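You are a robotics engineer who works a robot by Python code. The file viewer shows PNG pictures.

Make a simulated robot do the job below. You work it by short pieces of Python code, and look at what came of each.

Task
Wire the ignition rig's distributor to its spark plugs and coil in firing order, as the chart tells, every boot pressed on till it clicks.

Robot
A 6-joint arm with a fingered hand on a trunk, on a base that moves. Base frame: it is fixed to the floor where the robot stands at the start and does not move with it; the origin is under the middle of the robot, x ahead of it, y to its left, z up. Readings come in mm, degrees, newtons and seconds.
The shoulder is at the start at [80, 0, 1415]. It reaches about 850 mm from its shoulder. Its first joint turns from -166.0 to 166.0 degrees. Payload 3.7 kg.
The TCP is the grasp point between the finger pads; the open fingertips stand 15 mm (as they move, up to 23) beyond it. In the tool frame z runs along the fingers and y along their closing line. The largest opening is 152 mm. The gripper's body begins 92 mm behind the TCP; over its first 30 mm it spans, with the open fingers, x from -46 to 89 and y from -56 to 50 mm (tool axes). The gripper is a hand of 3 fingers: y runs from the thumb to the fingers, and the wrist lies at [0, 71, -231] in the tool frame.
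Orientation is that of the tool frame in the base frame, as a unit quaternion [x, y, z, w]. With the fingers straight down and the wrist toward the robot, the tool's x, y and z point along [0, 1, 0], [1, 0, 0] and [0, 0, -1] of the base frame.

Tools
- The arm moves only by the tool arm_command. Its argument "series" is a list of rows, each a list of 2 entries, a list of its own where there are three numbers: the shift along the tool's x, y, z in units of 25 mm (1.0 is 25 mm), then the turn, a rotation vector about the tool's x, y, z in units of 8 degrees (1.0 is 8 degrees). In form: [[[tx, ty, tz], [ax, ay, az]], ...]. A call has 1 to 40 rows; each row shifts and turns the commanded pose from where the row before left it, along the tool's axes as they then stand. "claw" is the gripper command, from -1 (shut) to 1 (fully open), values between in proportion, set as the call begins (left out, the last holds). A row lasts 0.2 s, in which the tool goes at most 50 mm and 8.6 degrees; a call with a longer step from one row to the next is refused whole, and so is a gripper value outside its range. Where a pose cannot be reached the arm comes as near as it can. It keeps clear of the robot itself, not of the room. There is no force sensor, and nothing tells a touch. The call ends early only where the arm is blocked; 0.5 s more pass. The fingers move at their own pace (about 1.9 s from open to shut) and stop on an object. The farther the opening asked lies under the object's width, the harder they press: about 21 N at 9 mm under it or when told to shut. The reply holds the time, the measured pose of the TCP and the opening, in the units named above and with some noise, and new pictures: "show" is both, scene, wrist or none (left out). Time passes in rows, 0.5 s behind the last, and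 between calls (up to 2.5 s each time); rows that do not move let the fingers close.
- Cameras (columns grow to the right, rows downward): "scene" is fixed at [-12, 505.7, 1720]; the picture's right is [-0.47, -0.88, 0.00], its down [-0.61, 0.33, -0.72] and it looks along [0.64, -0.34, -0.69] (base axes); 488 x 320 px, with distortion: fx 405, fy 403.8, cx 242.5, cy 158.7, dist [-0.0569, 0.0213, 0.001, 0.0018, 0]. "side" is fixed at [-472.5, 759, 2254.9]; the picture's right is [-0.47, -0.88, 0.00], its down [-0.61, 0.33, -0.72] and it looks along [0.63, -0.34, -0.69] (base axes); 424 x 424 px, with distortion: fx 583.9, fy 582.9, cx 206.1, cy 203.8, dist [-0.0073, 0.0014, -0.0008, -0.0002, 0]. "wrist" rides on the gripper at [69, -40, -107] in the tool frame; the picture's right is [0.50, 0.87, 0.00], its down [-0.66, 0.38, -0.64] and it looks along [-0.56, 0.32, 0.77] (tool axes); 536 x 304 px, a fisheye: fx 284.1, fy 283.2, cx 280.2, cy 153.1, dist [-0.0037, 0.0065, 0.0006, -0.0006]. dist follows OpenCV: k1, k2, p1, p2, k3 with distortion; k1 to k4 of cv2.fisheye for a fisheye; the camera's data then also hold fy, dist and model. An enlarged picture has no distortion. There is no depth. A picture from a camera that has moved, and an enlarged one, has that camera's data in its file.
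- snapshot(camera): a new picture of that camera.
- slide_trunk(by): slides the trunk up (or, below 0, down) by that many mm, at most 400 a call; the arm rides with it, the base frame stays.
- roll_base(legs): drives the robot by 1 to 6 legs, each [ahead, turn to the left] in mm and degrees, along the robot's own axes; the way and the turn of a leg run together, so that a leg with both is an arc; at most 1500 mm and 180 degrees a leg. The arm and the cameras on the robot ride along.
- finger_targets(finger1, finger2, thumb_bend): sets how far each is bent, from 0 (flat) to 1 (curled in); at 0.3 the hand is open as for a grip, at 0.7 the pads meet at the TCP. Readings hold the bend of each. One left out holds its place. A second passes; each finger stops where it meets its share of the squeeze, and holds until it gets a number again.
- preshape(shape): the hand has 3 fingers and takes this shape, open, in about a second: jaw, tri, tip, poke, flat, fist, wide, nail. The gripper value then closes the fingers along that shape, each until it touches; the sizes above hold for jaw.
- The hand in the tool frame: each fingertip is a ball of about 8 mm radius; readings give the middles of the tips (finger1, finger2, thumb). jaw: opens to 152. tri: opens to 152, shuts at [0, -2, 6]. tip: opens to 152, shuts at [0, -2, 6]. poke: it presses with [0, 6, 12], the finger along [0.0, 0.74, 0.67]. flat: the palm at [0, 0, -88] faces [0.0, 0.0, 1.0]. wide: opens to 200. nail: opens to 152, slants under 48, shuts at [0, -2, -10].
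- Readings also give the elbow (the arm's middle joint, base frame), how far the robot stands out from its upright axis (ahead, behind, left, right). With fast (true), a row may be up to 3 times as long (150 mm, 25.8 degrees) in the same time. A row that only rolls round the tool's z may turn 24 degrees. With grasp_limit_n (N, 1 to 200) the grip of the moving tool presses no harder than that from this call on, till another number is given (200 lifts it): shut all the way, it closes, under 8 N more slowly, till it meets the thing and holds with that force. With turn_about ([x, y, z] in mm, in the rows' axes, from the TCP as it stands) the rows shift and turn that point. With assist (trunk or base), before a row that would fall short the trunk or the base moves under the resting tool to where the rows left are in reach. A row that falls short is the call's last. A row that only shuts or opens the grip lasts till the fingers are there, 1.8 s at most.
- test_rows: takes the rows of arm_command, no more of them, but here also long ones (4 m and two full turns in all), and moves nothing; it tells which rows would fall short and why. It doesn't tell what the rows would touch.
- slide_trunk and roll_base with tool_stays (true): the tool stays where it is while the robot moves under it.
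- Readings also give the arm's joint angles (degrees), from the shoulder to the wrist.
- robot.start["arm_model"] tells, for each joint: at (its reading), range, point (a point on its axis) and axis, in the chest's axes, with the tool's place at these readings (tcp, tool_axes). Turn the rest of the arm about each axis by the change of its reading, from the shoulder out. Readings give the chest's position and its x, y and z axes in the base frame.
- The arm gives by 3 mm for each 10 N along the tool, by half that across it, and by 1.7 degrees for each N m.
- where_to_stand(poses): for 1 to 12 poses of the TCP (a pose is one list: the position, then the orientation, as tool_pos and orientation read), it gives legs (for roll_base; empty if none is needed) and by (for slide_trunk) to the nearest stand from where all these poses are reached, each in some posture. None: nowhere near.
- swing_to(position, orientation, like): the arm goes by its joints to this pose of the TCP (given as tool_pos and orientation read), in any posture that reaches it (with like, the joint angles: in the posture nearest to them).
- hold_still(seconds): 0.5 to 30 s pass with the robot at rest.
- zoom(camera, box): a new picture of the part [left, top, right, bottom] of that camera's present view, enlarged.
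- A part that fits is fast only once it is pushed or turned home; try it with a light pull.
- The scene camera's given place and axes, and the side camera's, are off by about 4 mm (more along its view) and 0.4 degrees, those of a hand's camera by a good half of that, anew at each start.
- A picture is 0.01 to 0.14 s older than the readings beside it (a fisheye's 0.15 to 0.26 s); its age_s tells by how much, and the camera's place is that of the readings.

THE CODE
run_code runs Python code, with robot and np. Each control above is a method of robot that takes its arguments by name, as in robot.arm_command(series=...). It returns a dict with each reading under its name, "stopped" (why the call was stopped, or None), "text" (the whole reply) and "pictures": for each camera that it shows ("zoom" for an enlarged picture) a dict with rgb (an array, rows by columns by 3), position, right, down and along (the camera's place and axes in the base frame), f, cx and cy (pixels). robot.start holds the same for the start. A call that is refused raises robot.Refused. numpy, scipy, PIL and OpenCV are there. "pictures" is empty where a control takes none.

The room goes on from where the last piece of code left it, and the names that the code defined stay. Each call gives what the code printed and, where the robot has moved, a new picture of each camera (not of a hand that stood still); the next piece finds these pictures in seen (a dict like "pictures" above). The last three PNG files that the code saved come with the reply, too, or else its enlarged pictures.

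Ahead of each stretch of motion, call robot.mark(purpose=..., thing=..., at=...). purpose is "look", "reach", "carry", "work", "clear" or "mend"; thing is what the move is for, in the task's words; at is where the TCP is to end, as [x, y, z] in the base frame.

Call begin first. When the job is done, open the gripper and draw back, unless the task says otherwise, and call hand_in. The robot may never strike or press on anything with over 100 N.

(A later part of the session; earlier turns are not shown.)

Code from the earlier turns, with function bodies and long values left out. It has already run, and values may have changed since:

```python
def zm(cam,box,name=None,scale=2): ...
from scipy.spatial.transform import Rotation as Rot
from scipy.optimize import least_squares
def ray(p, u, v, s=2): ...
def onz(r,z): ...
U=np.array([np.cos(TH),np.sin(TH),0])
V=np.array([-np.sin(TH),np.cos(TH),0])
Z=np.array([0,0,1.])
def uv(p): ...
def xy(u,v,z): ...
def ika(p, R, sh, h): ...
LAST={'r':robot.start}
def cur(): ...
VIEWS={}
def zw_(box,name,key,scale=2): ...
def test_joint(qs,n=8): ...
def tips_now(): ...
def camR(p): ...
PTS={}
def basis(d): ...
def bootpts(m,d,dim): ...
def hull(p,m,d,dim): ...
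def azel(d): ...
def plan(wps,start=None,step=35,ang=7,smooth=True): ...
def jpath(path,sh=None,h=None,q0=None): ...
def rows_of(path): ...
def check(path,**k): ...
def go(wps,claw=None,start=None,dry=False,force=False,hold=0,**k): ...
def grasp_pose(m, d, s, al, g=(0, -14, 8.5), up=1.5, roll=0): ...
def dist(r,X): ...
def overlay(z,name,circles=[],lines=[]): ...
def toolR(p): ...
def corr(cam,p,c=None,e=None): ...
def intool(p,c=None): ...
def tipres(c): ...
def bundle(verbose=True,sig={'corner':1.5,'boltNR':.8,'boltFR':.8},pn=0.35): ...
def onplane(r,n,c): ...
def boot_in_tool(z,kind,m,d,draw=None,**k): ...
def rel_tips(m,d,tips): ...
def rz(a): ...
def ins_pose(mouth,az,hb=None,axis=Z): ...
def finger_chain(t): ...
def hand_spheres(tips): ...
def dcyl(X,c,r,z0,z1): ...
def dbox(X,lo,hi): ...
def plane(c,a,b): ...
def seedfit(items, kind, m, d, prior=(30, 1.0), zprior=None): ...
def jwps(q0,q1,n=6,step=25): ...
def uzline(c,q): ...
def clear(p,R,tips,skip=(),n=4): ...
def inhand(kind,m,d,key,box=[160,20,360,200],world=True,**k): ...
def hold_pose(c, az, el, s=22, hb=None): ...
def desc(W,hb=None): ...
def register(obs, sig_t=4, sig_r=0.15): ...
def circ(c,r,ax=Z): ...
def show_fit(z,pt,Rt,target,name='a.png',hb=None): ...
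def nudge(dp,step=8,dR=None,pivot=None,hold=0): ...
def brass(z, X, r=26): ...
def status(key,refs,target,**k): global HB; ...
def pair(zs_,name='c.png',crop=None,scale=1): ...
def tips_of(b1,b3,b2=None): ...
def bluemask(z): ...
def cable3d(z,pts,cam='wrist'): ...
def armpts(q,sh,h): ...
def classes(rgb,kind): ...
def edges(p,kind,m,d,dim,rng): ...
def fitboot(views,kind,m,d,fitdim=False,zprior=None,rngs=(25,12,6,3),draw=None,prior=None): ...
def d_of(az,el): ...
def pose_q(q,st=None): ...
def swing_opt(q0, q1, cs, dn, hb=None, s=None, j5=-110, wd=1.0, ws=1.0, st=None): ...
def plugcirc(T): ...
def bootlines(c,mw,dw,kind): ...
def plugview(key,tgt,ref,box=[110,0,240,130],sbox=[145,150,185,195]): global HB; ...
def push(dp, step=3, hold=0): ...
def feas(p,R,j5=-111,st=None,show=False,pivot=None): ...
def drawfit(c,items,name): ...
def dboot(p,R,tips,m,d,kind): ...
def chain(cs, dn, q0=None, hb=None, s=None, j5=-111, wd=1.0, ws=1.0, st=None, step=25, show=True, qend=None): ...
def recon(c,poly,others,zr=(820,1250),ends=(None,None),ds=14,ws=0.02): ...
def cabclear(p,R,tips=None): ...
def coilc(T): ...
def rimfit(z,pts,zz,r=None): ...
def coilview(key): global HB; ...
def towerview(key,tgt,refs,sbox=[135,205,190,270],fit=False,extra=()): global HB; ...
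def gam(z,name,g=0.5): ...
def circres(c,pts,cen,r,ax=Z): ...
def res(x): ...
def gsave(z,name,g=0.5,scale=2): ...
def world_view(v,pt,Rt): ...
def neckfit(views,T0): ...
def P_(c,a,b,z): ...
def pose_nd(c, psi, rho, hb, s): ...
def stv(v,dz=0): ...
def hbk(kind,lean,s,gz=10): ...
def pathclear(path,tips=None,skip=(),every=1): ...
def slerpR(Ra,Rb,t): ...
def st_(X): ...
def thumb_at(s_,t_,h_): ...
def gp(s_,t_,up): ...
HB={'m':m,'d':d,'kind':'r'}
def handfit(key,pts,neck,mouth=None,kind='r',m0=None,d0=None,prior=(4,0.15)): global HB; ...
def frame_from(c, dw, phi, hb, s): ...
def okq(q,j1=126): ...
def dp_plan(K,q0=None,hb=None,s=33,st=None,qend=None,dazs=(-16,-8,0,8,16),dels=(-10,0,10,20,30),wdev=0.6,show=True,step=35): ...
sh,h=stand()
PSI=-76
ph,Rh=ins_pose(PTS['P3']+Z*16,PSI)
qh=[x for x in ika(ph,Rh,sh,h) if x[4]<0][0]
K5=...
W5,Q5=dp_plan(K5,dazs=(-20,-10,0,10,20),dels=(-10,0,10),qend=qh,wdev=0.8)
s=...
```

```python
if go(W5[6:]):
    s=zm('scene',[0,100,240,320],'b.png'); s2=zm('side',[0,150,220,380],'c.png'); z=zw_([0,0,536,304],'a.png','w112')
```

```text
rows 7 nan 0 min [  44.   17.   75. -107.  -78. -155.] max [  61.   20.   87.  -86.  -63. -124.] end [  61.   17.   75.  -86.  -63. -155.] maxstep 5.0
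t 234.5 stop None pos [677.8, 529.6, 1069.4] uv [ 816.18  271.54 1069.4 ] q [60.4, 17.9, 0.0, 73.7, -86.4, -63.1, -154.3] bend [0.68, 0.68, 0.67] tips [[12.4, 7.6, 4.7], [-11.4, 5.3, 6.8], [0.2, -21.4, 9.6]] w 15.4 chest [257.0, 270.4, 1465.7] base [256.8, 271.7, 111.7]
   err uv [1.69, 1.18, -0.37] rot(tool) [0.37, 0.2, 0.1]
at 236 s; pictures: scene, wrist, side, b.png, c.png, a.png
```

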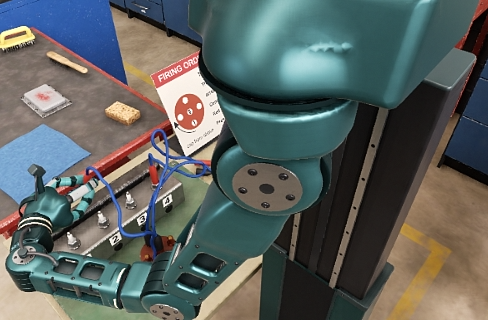

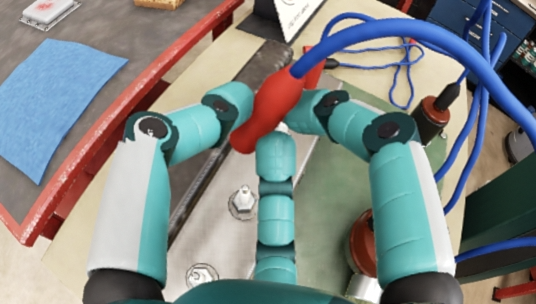

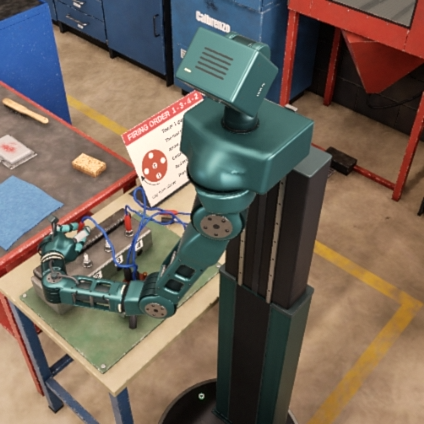

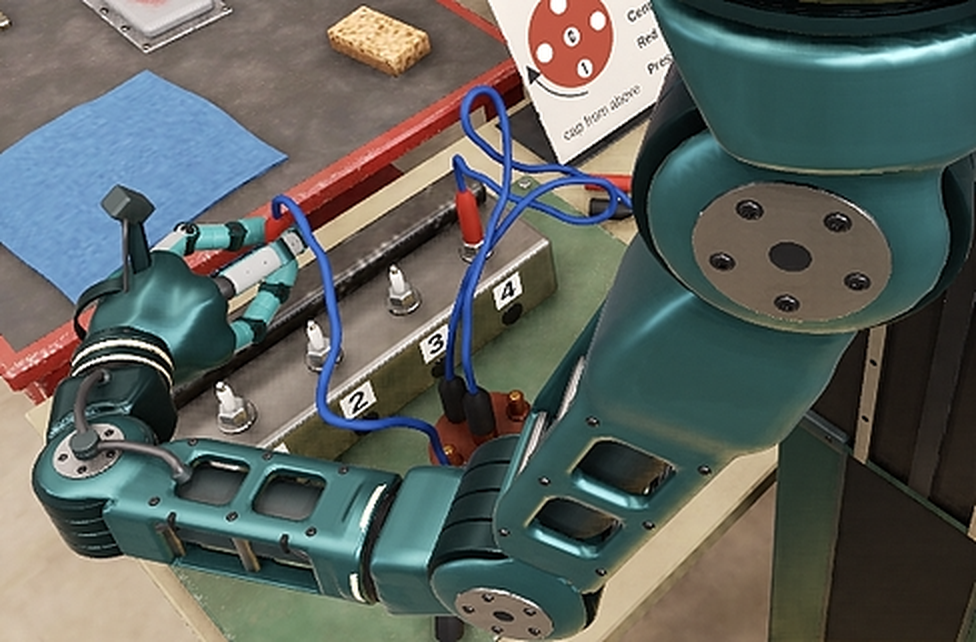

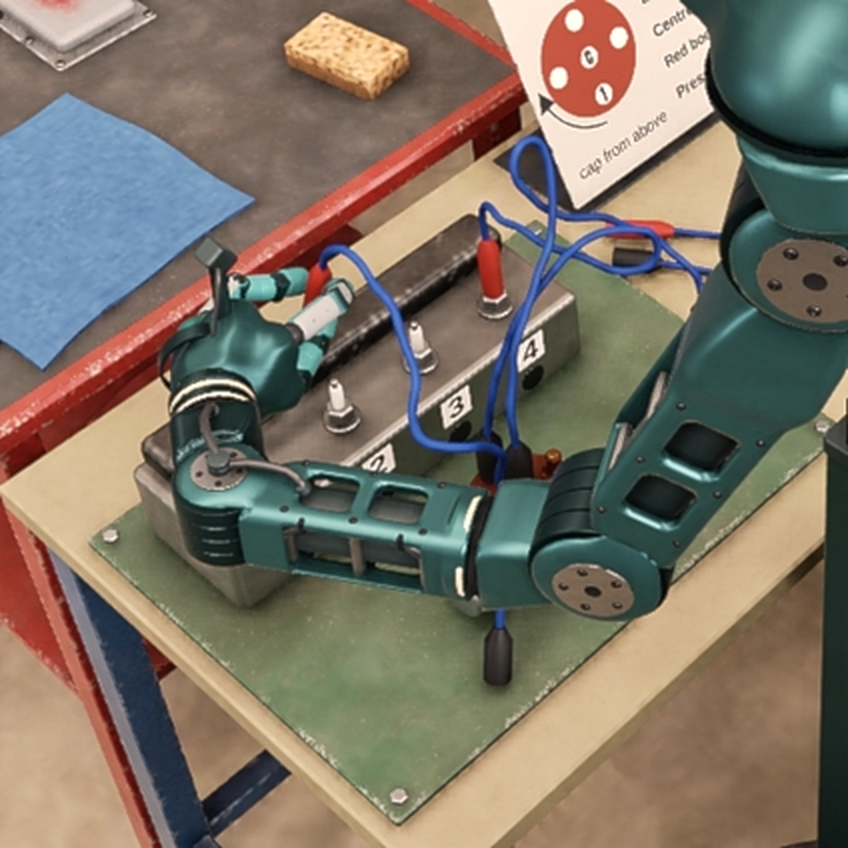

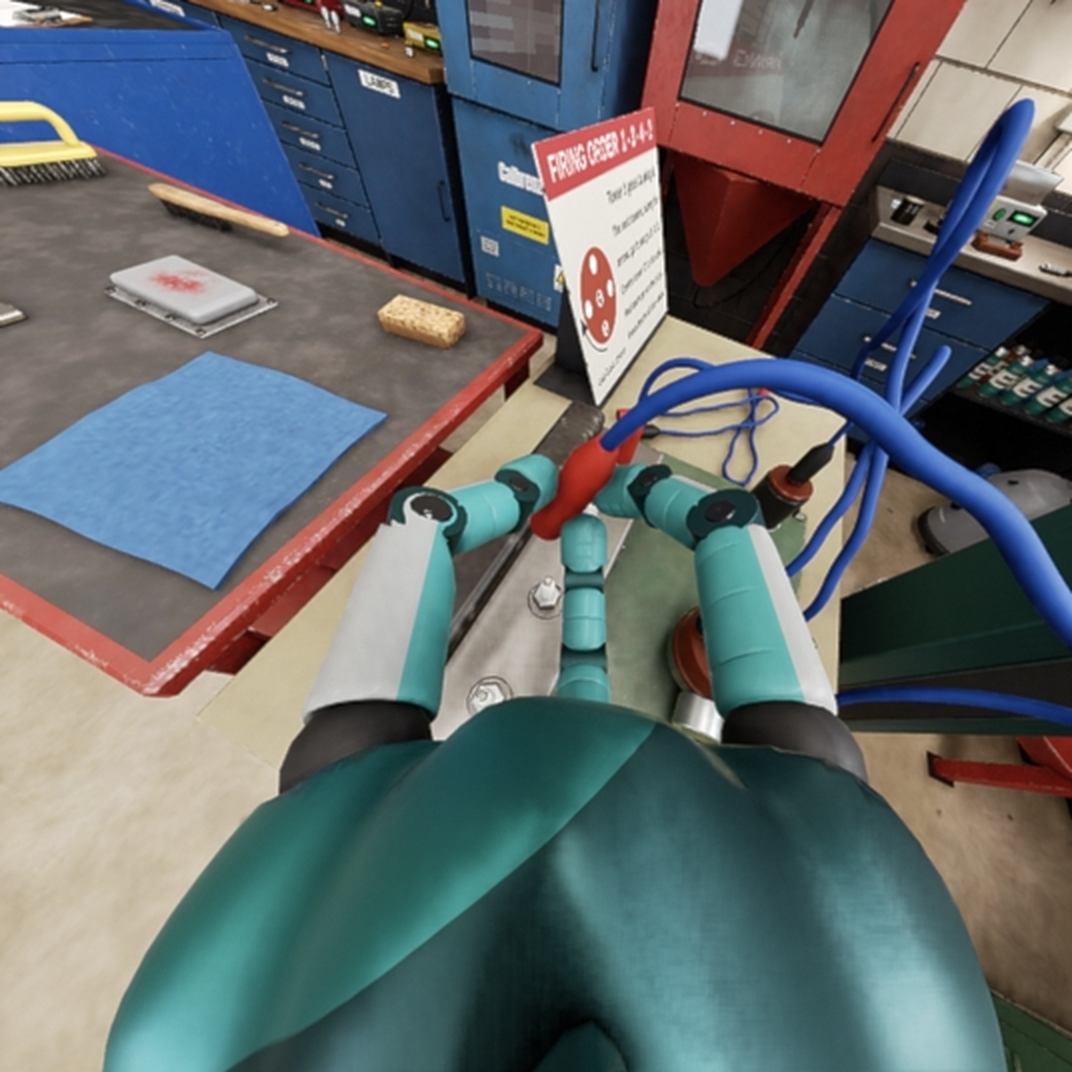

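```python
sc=corr('scene',s); sd=corr('side',s2)
s3=zm('side',[110,300,160,340],'b.png'); c3=corr('side',s3)
pd=[(322,262),(328,250),(345,252),(368,275),(392,305),(405,335),(415,370),(414,405),(418,435),(440,447),(475,446),(497,448),(503,470),(502,520),(500,580),(499,625)]
p,R=cur()
Cd=recon(sd,pd,[(sc,1.0),(VIEWS['w112'],0.6)],ends=((p+R@(HB['m']+HB['d']*64.6))[2],None),ws=0.008)
print(uv(Cd)[::2].round(0).tolist())
overlay(sc,'a.png',[],[Cd])
```

```text
length 473
[[819.0, 258.0, 1100.0], [789.0, 259.0, 1130.0], [758.0, 264.0, 1138.0], [734.0, 268.0, 1136.0], [711.0, 274.0, 1134.0], [682.0, 289.0, 1140.0], [657.0, 303.0, 1142.0], [635.0, 321.0, 1146.0], [613.0, 338.0, 1150.0], [594.0, 343.0, 1148.0], [587.0, 329.0, 1134.0], [582.0, 310.0, 1122.0], [580.0, 299.0, 1098.0], [582.0, 298.0, 1066.0], [576.0, 306.0, 1048.0], [561.0, 321.0, 1044.0], [547.0, 336.0, 1040.0], [533.0, 350.0, 1036.0], [519.0, 364.0, 1032.0]]
at 237 s; pictures: b.png, a.png
```

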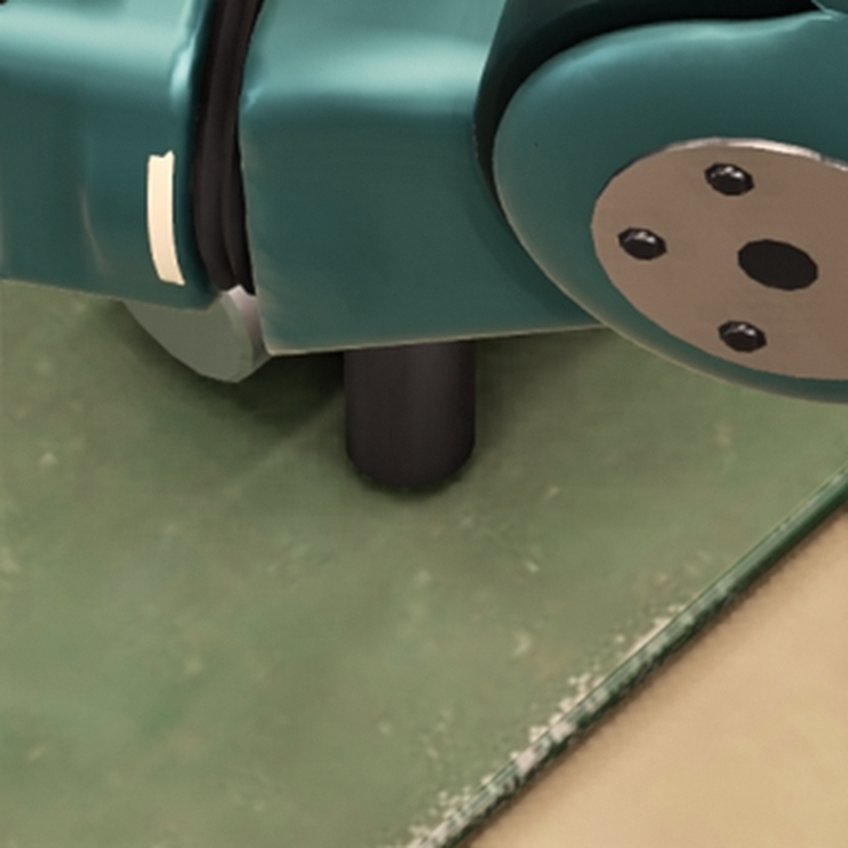

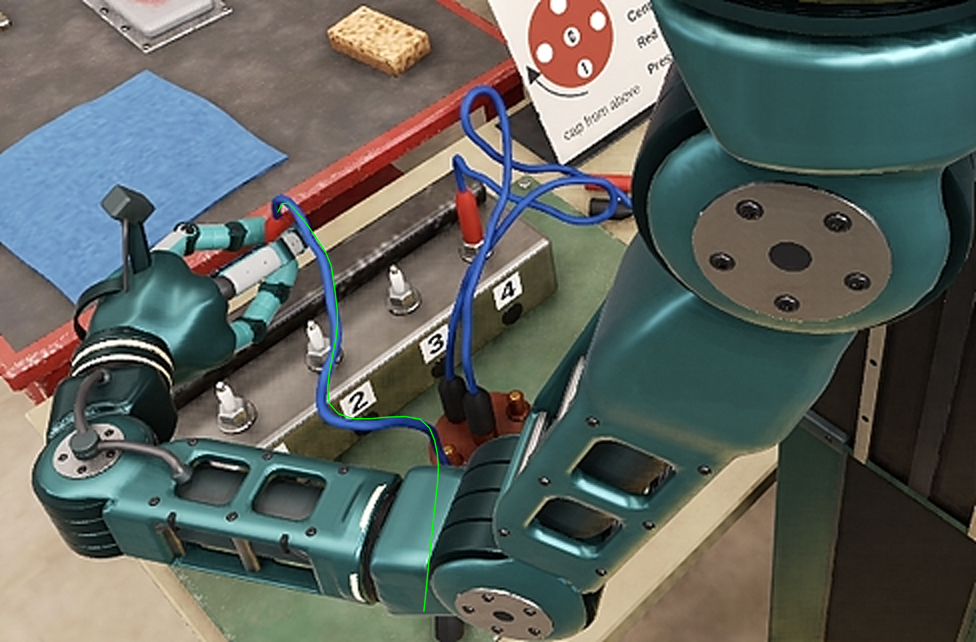

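```python
s=zm('scene',[50,170,200,320],'b.png'); s2=zm('side',[70,200,200,350],'c.png'); z=zw_([0,0,536,304],'a.png','w112')
```

```text
at 237 s; pictures: b.png, c.png, a.png
```

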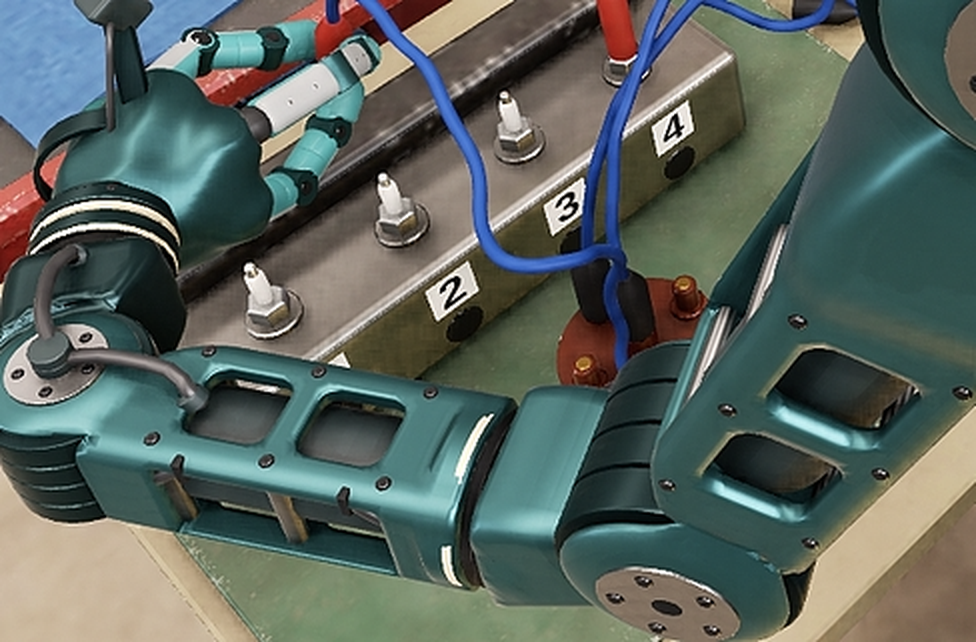

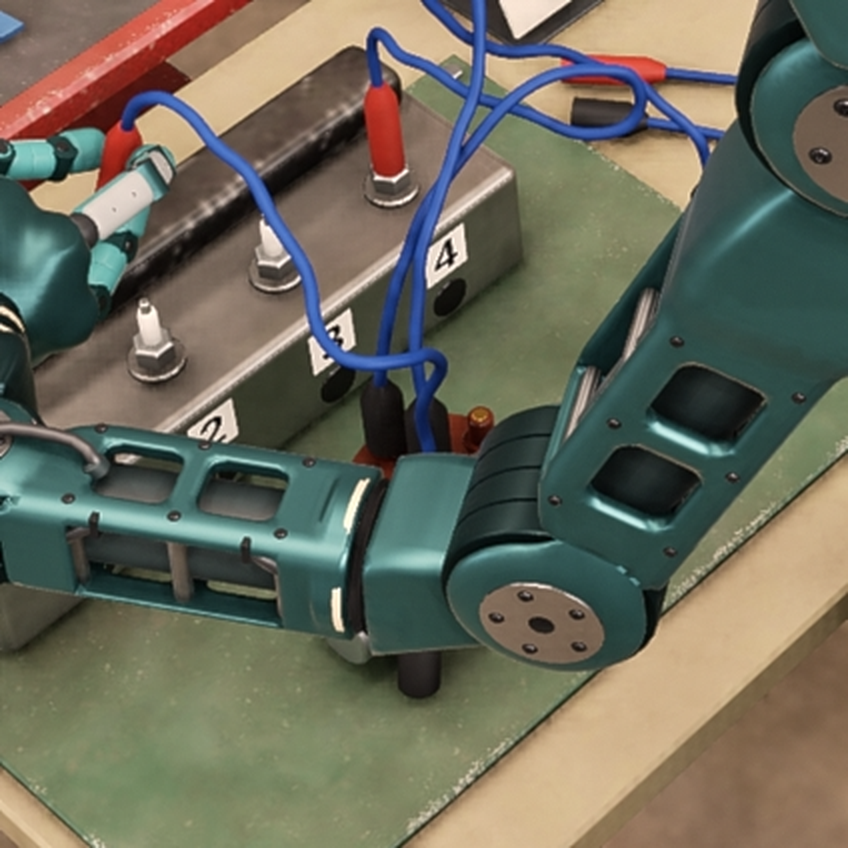

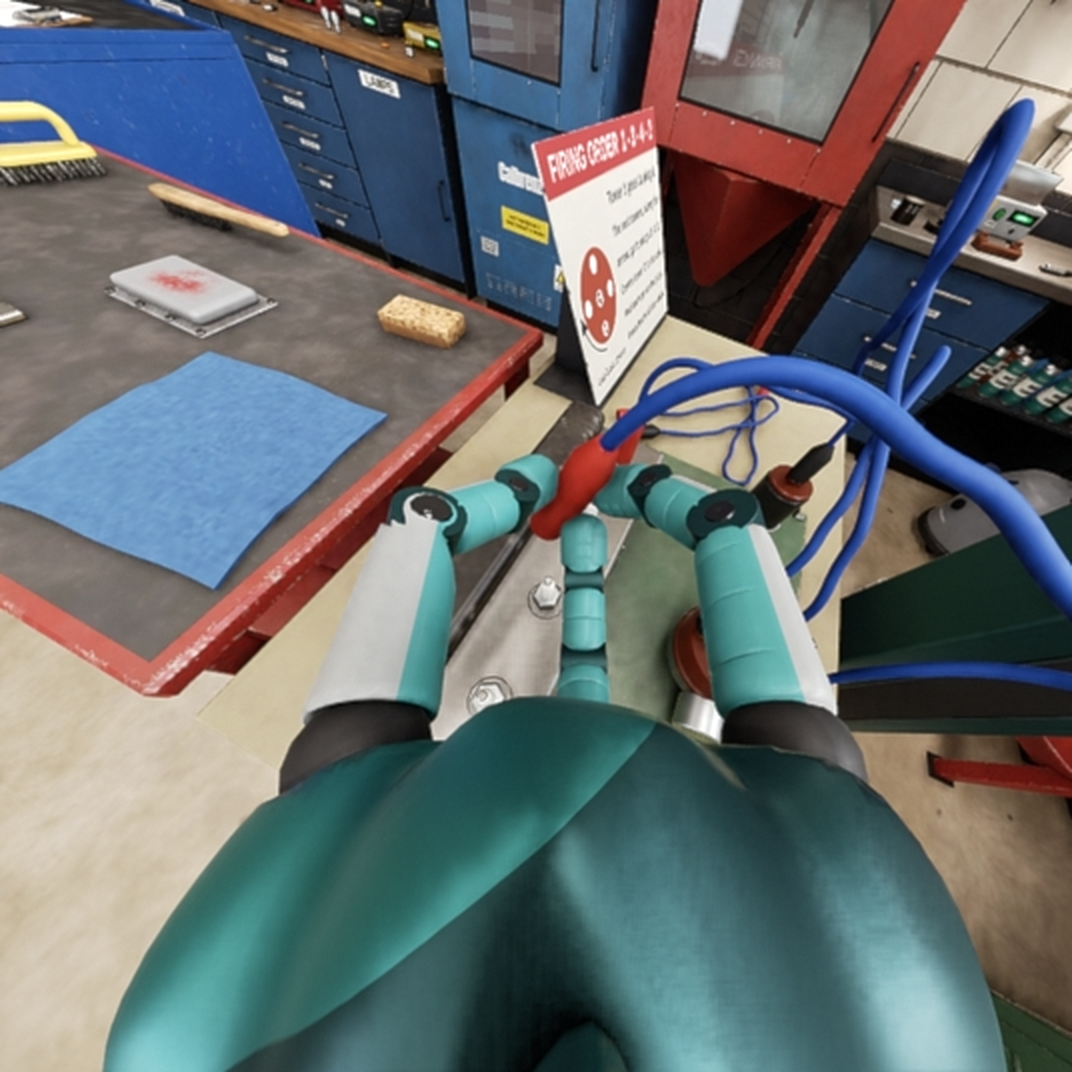

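```python
ph,Rh=ins_pose(PTS['P3']+Z*14,PSI)
pm,Rm=frame_from(xy(831,200,1030),d_of(195,83),0,HB,33)
Rm=slerpR(cur()[1],Rh,0.65); pm=xy(830,205,1028)-Rm@(HB['m']+HB['d']*33)
wps=[(pm,Rm,25),(ph,Rh,14)]
path=go(wps,dry=True); print(pathclear(path))
if path:
    go(wps)
    z=zw_([160,20,360,200],'a.png','w113'); s=zm('scene',[100,165,160,225],'b.png'); VIEWS['s113']=s; s2=zm('side',[70,200,200,350],'c.png')
```

```text
rows 6 nan 0 min [  61.   17.   65.  -87.  -63. -166.] max [  73.   18.   74.  -77.  -53. -154.] end [  73.   18.   65.  -77.  -53. -166.] maxstep 3.0
[('P3', (25.8, 6)), ('P2', (38.4, 6)), ('chart', (44.0, 0)), ('P3hex', (52.1, 6)), ('P2hex', (56.2, 6)), ('P1', (59.9, 6)), ('block', (63.8, 6))]
rows 6 nan 0 min [  61.   17.   65.  -87.  -63. -166.] max [  73.   18.   74.  -77.  -53. -154.] end [  73.   18.   65.  -77.  -53. -166.] maxstep 3.0
t 238.3 stop None pos [713.2, 447.7, 1005.0] uv [ 822.06  182.52 1005.  ] q [72.9, 17.6, 0.0, 66.2, -76.4, -53.3, -167.1] bend [0.68, 0.68, 0.67] tips [[12.4, 7.6, 4.7], [-11.4, 5.3, 6.8], [0.2, -21.4, 9.6]] w 15.4 chest [256.8, 270.4, 1465.7] base [256.8, 271.7, 111.7]
   err uv [-1.13, -2.95, -1.63] rot(tool) [-0.14, -0.24, -0.18]
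at 239 s; pictures: scene, wrist, side, a.png, b.png, c.png
```

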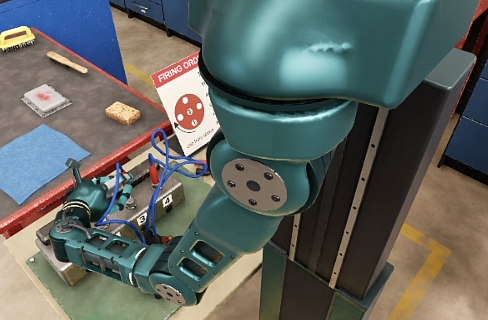

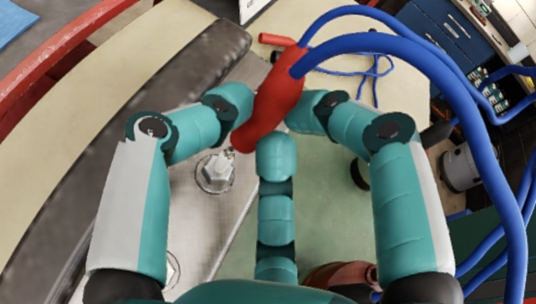

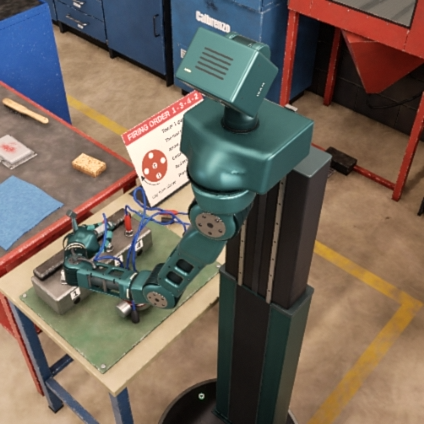

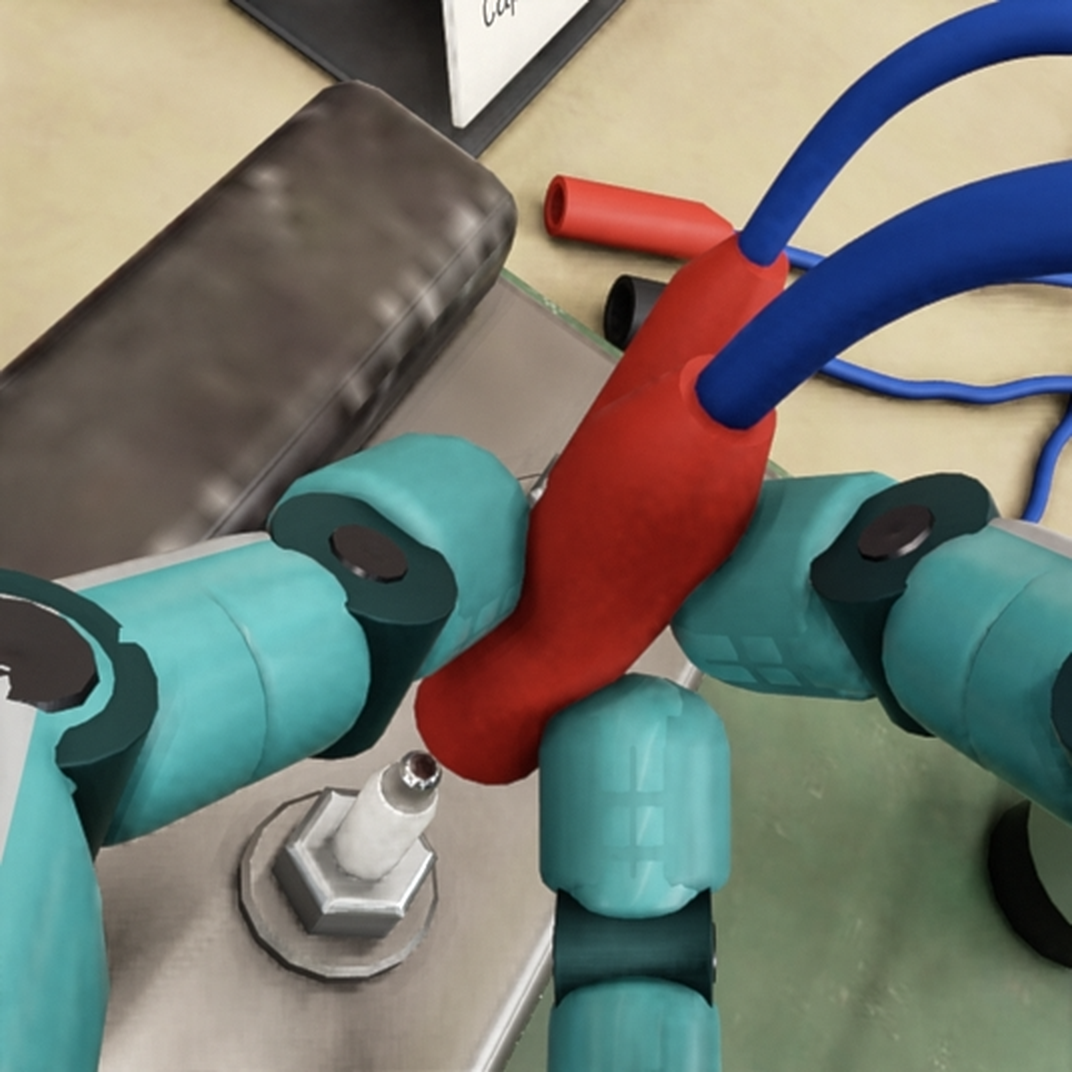

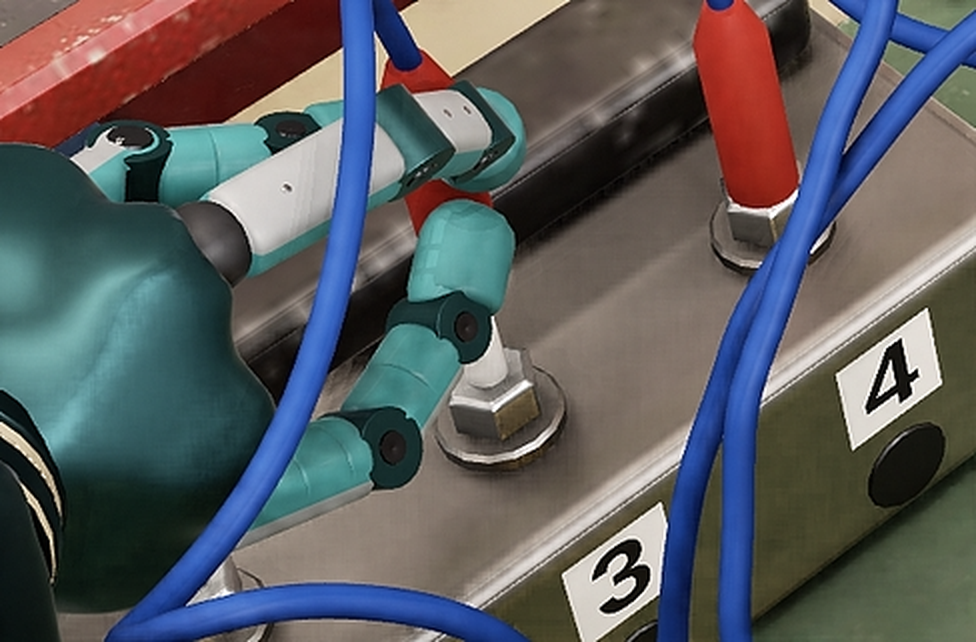

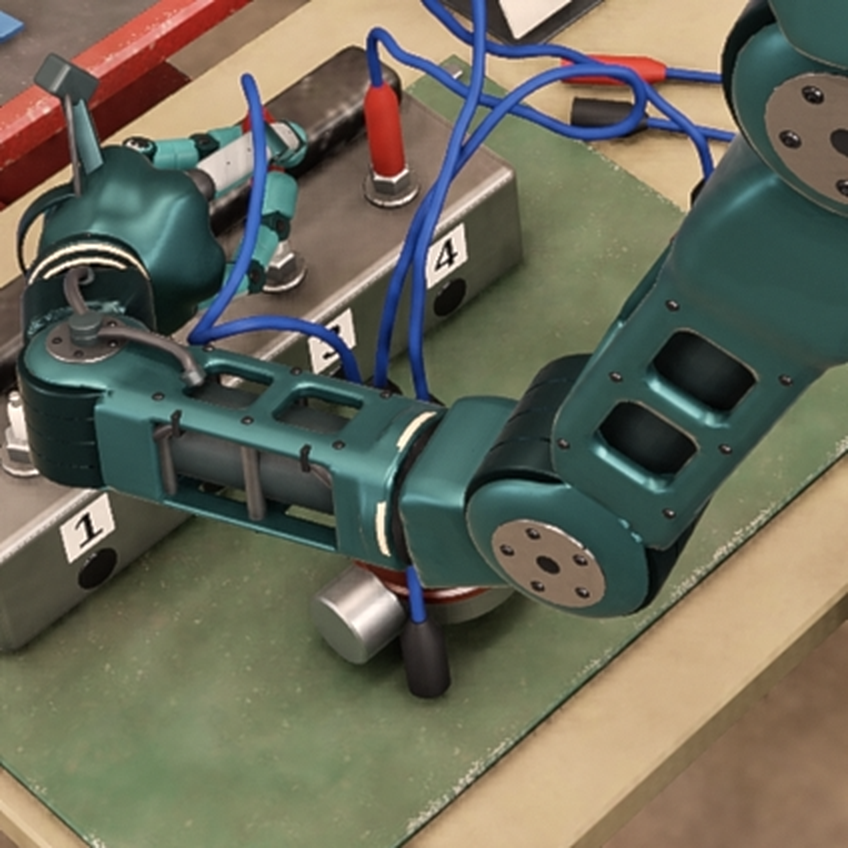

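```python
handfit('w113',[(420,683),(414,715),(428,752),(460,778),(497,785),(530,774),(695,357),(591,412),(776,412),(764,475)],(728,392))
z=VIEWS['w113']
def register2(z,pts,circs,sig_t=3,sig_r=0.2):
    # pts: (view, X, a, b); circs: (view, centre, radius, [pixels])
    p0=z['tcp'][0]; R0_=toolR(z)
    def res(x):
        Rr=Rot.from_rotvec(np.radians(x[3:])).as_matrix()@R0_; o=[x[:3]/sig_t,x[3:]/sig_r]
        for v,X,a,b in pts:
            oo,dd=ray(world_view(v,p0+x[:3],Rr),a,b); o.append(((X-oo)-dd*((X-oo)@dd))/0.25)
        for v,c,r,P in circs: o.append(circres(world_view(v,p0+x[:3],Rr),P,c,r)/0.5)
        return np.concatenate(o)
    s=least_squares(res,np.zeros(6)); print('reg shift uv',uv(s.x[:3]).round(2).tolist(),'rot',s.x[3:].round(2).tolist(),'res',(s.fun[6:]*0.25).round(1).tolist())
    return p0+s.x[:3],Rot.from_rotvec(np.radians(s.x[3:])).as_matrix()@R0_
zb=zw_([190,125,250,205],'c.png','w113b')
pt,Rt=register2(z,[(z,PTS['P3'],422,767)],[])
off=show_fit(z,pt,Rt,'P3','b.png')
```

```text
m [-29.2  -5.4  23.9] d [0.929, -0.038, -0.369] lean 21.7 yaw -2.3 e 0.65 [[45.3, 14.9, -2.5], [22.5, 14.8, -9.3], [33.2, 15.0, -2.5]]
reg shift uv [-2.11, -0.04, 0.07] rot [-0.0, 0.01, -0.0] res [-0.0, -0.0, 0.0]
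mouth - top (uv): [-2.99, -4.11, 11.56] axis tilt uv (deg) [-0.4, 0.1]
at 239 s; pictures: a.png, c.png, b.png
```

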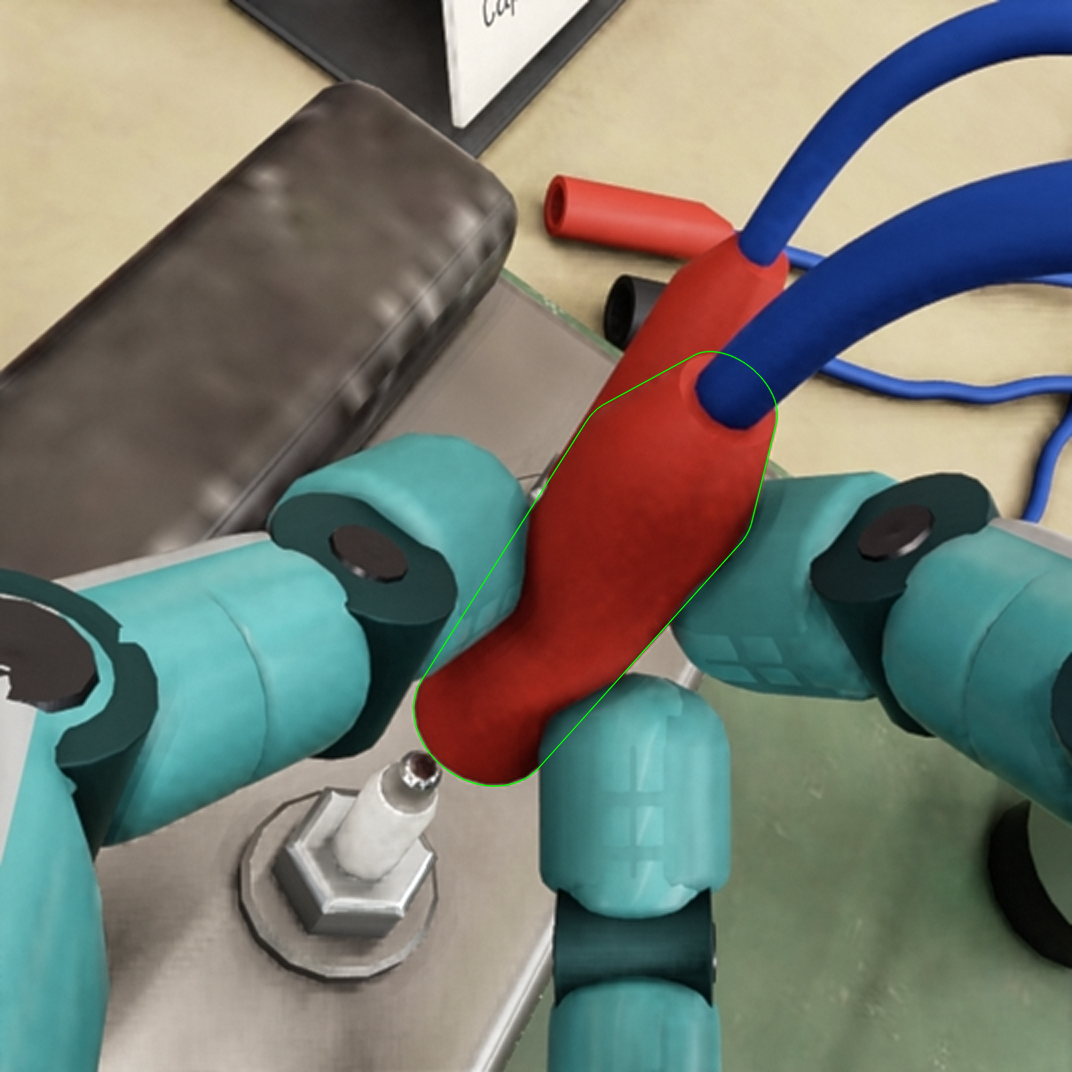

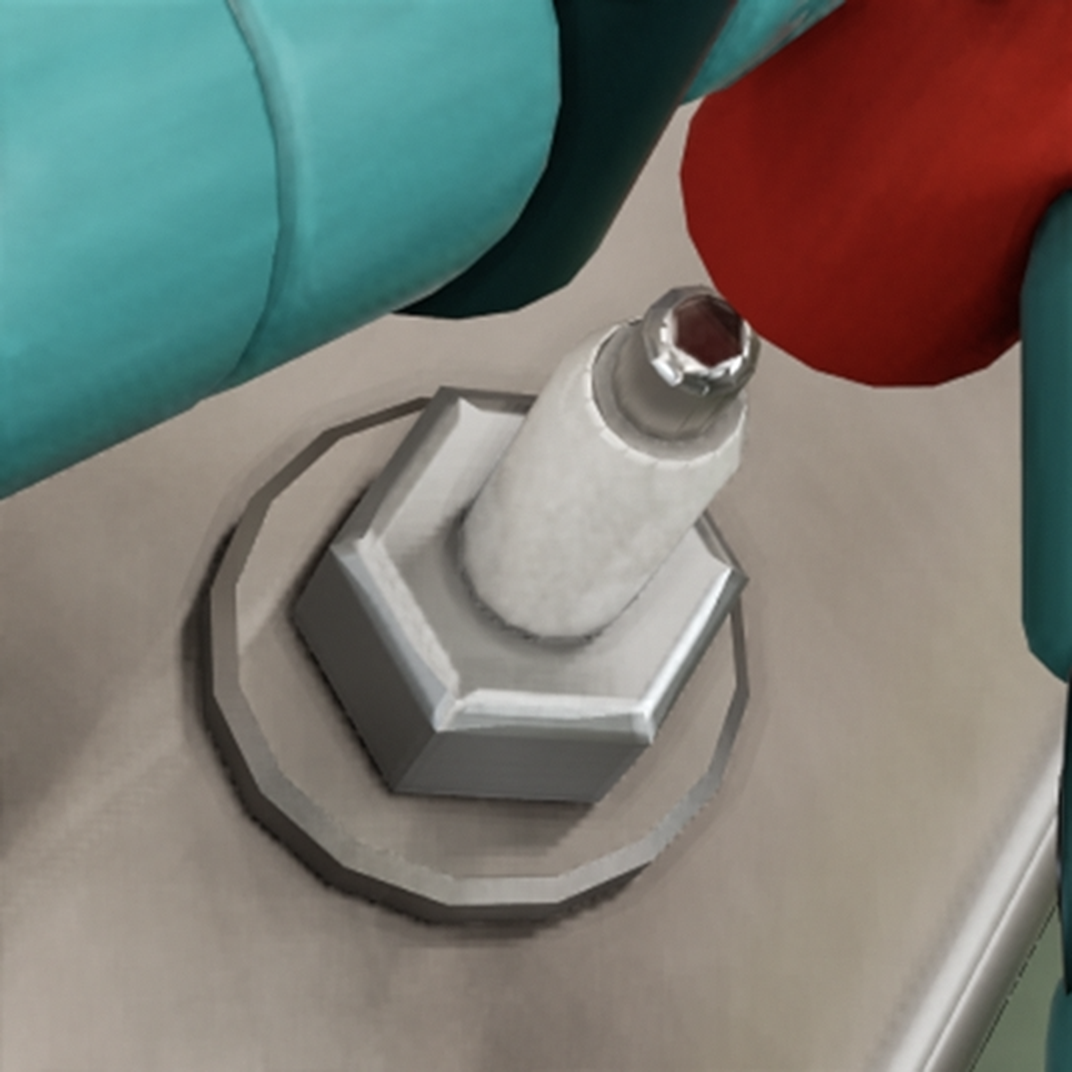

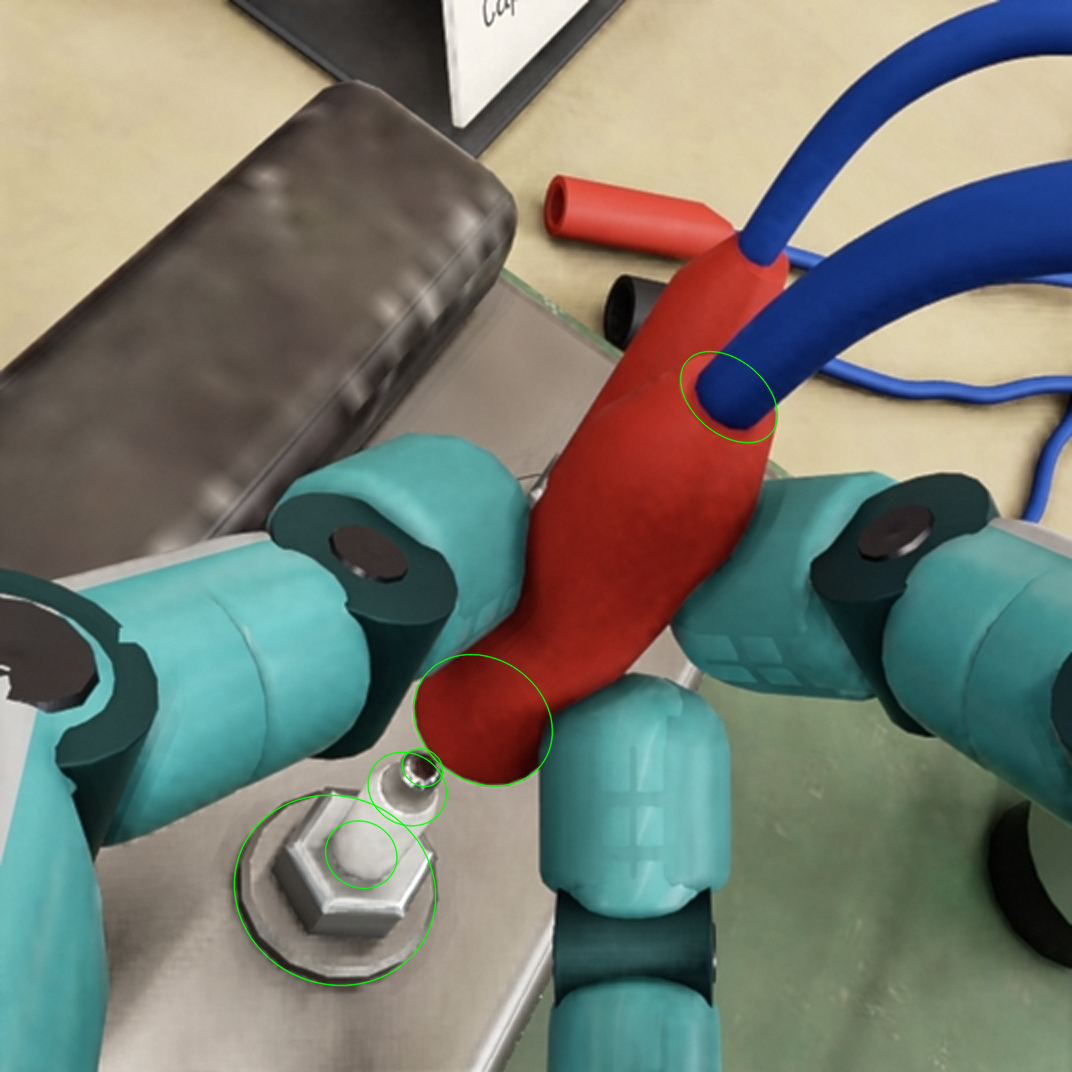

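```python
HB['m']=np.array([-29.1,-5.35,23.3])
p,R=cur(); robot.mark(purpose='work',thing='press red boot onto spark plug 3',at=(p-Z*43).tolist())
go([(p+U*3.0+V*3.8-Z*8,R,5)],hold=1)
z=zw_([160,20,360,200],'a.png','w114'); zb=zw_([190,115,260,200],'c.png','w114b')
```

```text
rows 2 nan 0 min [  73.   18.   62.  -79.  -53. -167.] max [  73.   19.   66.  -77.  -53. -163.] end [  73.   19.   62.  -79.  -53. -163.] maxstep 2.0
t 239.7 stop None pos [713.3, 453.0, 998.3] uv [823.93 187.47 998.3 ] q [72.5, 18.7, 0.0, 62.7, -78.2, -53.1, -164.0] bend [0.68, 0.68, 0.67] tips [[12.4, 7.6, 4.7], [-11.4, 5.3, 6.8], [0.2, -21.4, 9.6]] w 15.4 chest [256.7, 270.6, 1465.7] base [256.8, 271.7, 111.7]
   err uv [-1.13, 1.16, 1.3] rot(tool) [-0.08, 0.05, -0.06]
at 240 s; pictures: scene, wrist, side, a.png, c.png
```

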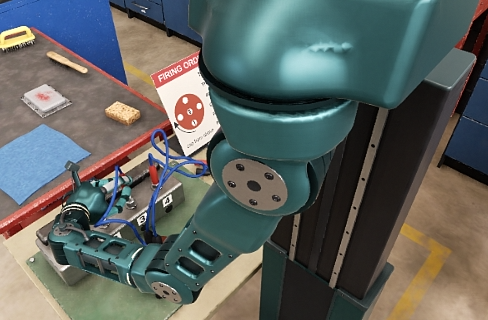

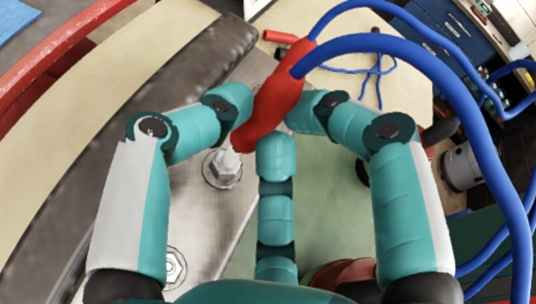

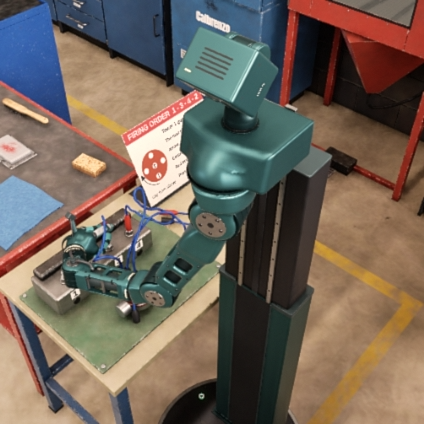

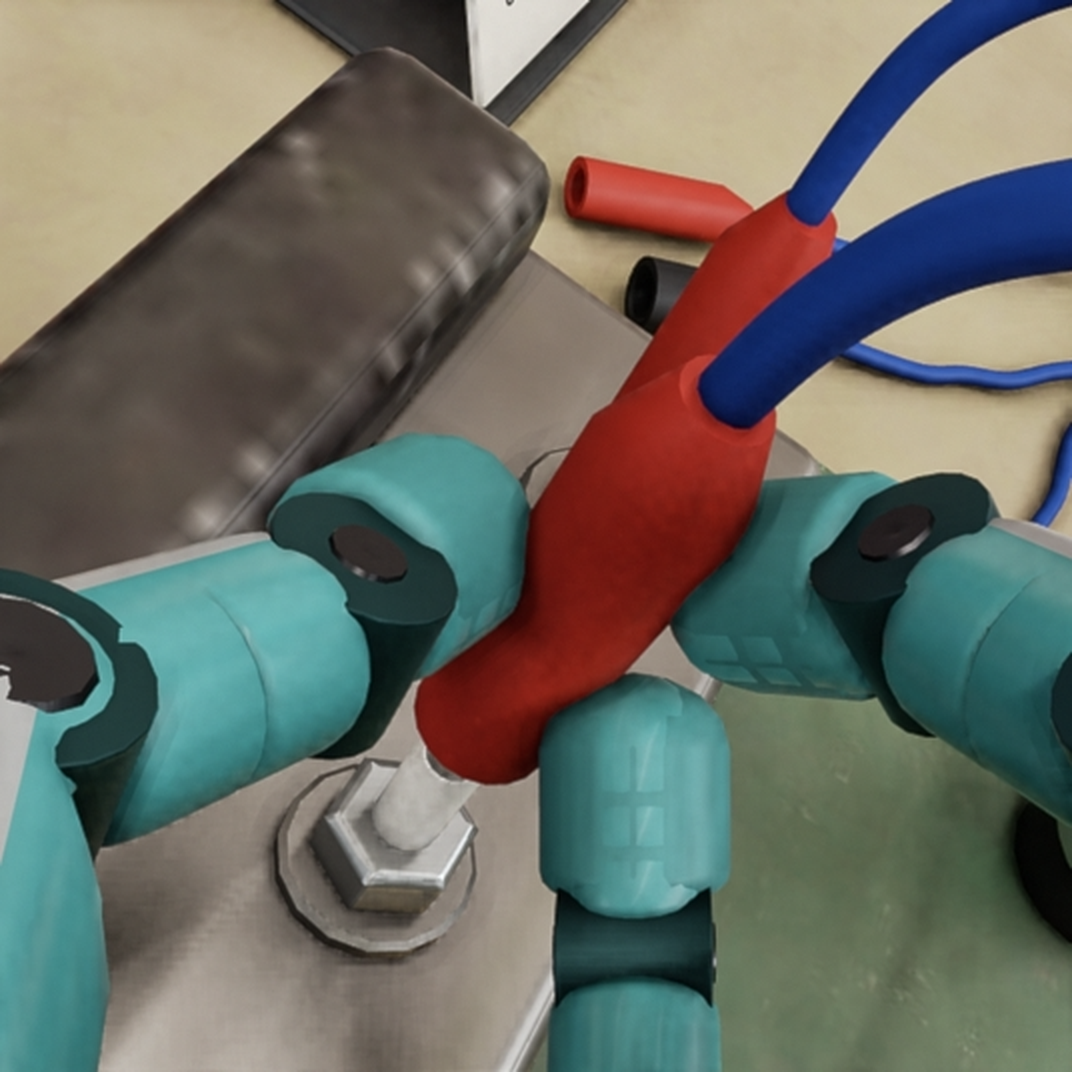

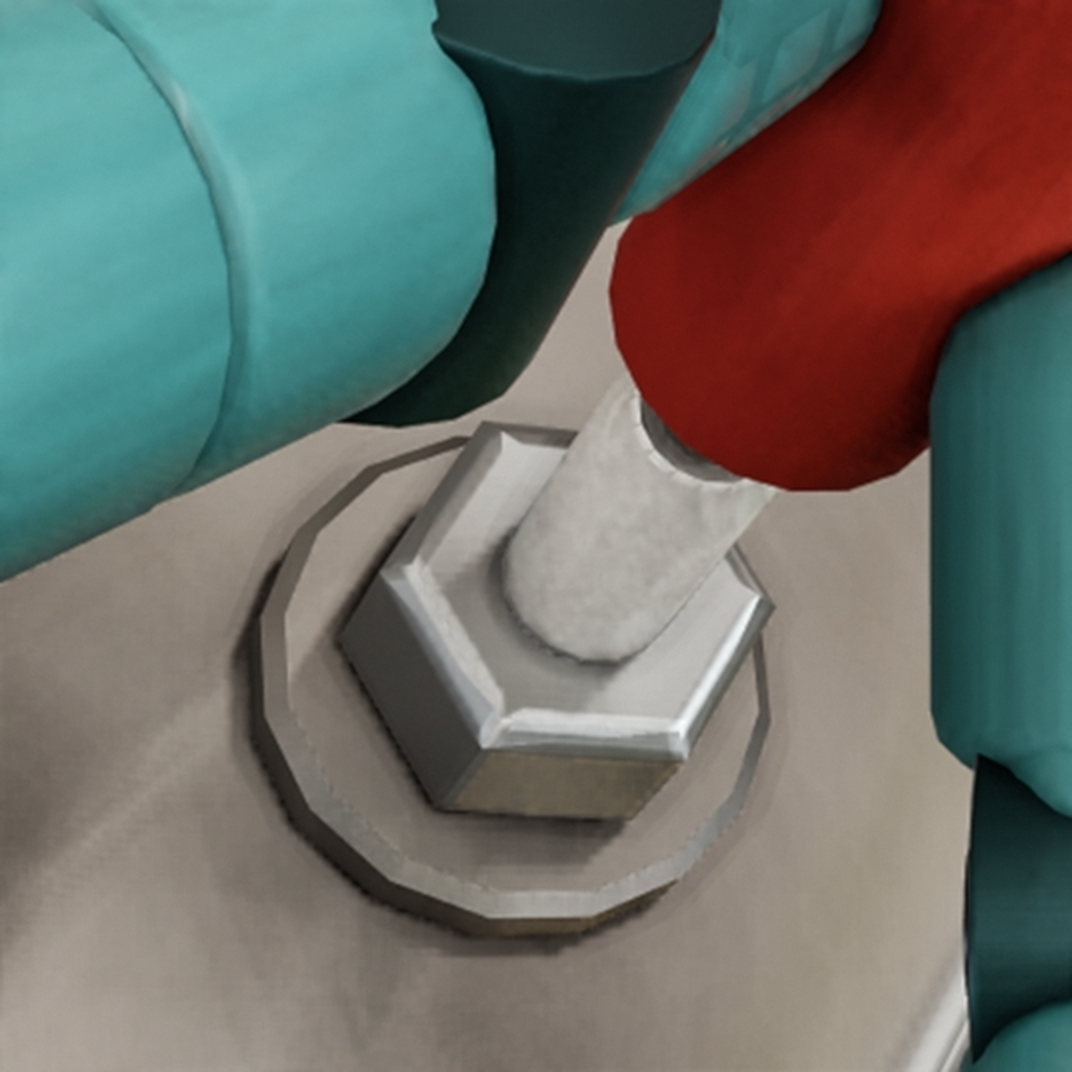

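```python
wv=world_view(VIEWS['w113b'],pt,Rt)
HEX=[onz(ray(wv,a,b),PTS['P3'][2]-33) for a,b in [(442,387),(331,548),(436,729),(649,744),(749,578)]]
print([uv(x-PTS['P3']).round(1).tolist() for x in HEX],[np.linalg.norm((x-PTS['P3'])[:2]).round(2) for x in HEX])
zb=VIEWS['w114b']
pt2,Rt2=register2(zb,[(zb,X,a,b) for X,(a,b) in zip(HEX,[(483,422),(380,572),(482,749),(686,760),(775,605)])],[])
off=show_fit(VIEWS['w114'],pt2,Rt2,'P3','b.png')
```

```text
[[10.0, -7.1, -33.0], [10.0, 4.6, -33.0], [-0.0, 10.4, -33.0], [-10.2, 4.7, -33.0], [-10.2, -7.2, -33.0]] [np.float64(12.26), np.float64(11.01), np.float64(10.39), np.float64(11.23), np.float64(12.49)]
reg shift uv [-1.26, -1.26, -0.38] rot [-0.01, -0.0, -0.03] res [0.0, -0.0, 0.0, -0.1, 0.0, -0.0, 0.1, -0.1, 0.1, 0.0, 0.2, -0.1, -0.0, -0.0, 0.0]
mouth - top (uv): [-0.48, 0.1, 4.78] axis tilt uv (deg) [-0.3, 0.2]
at 240 s; pictures: b.png
```

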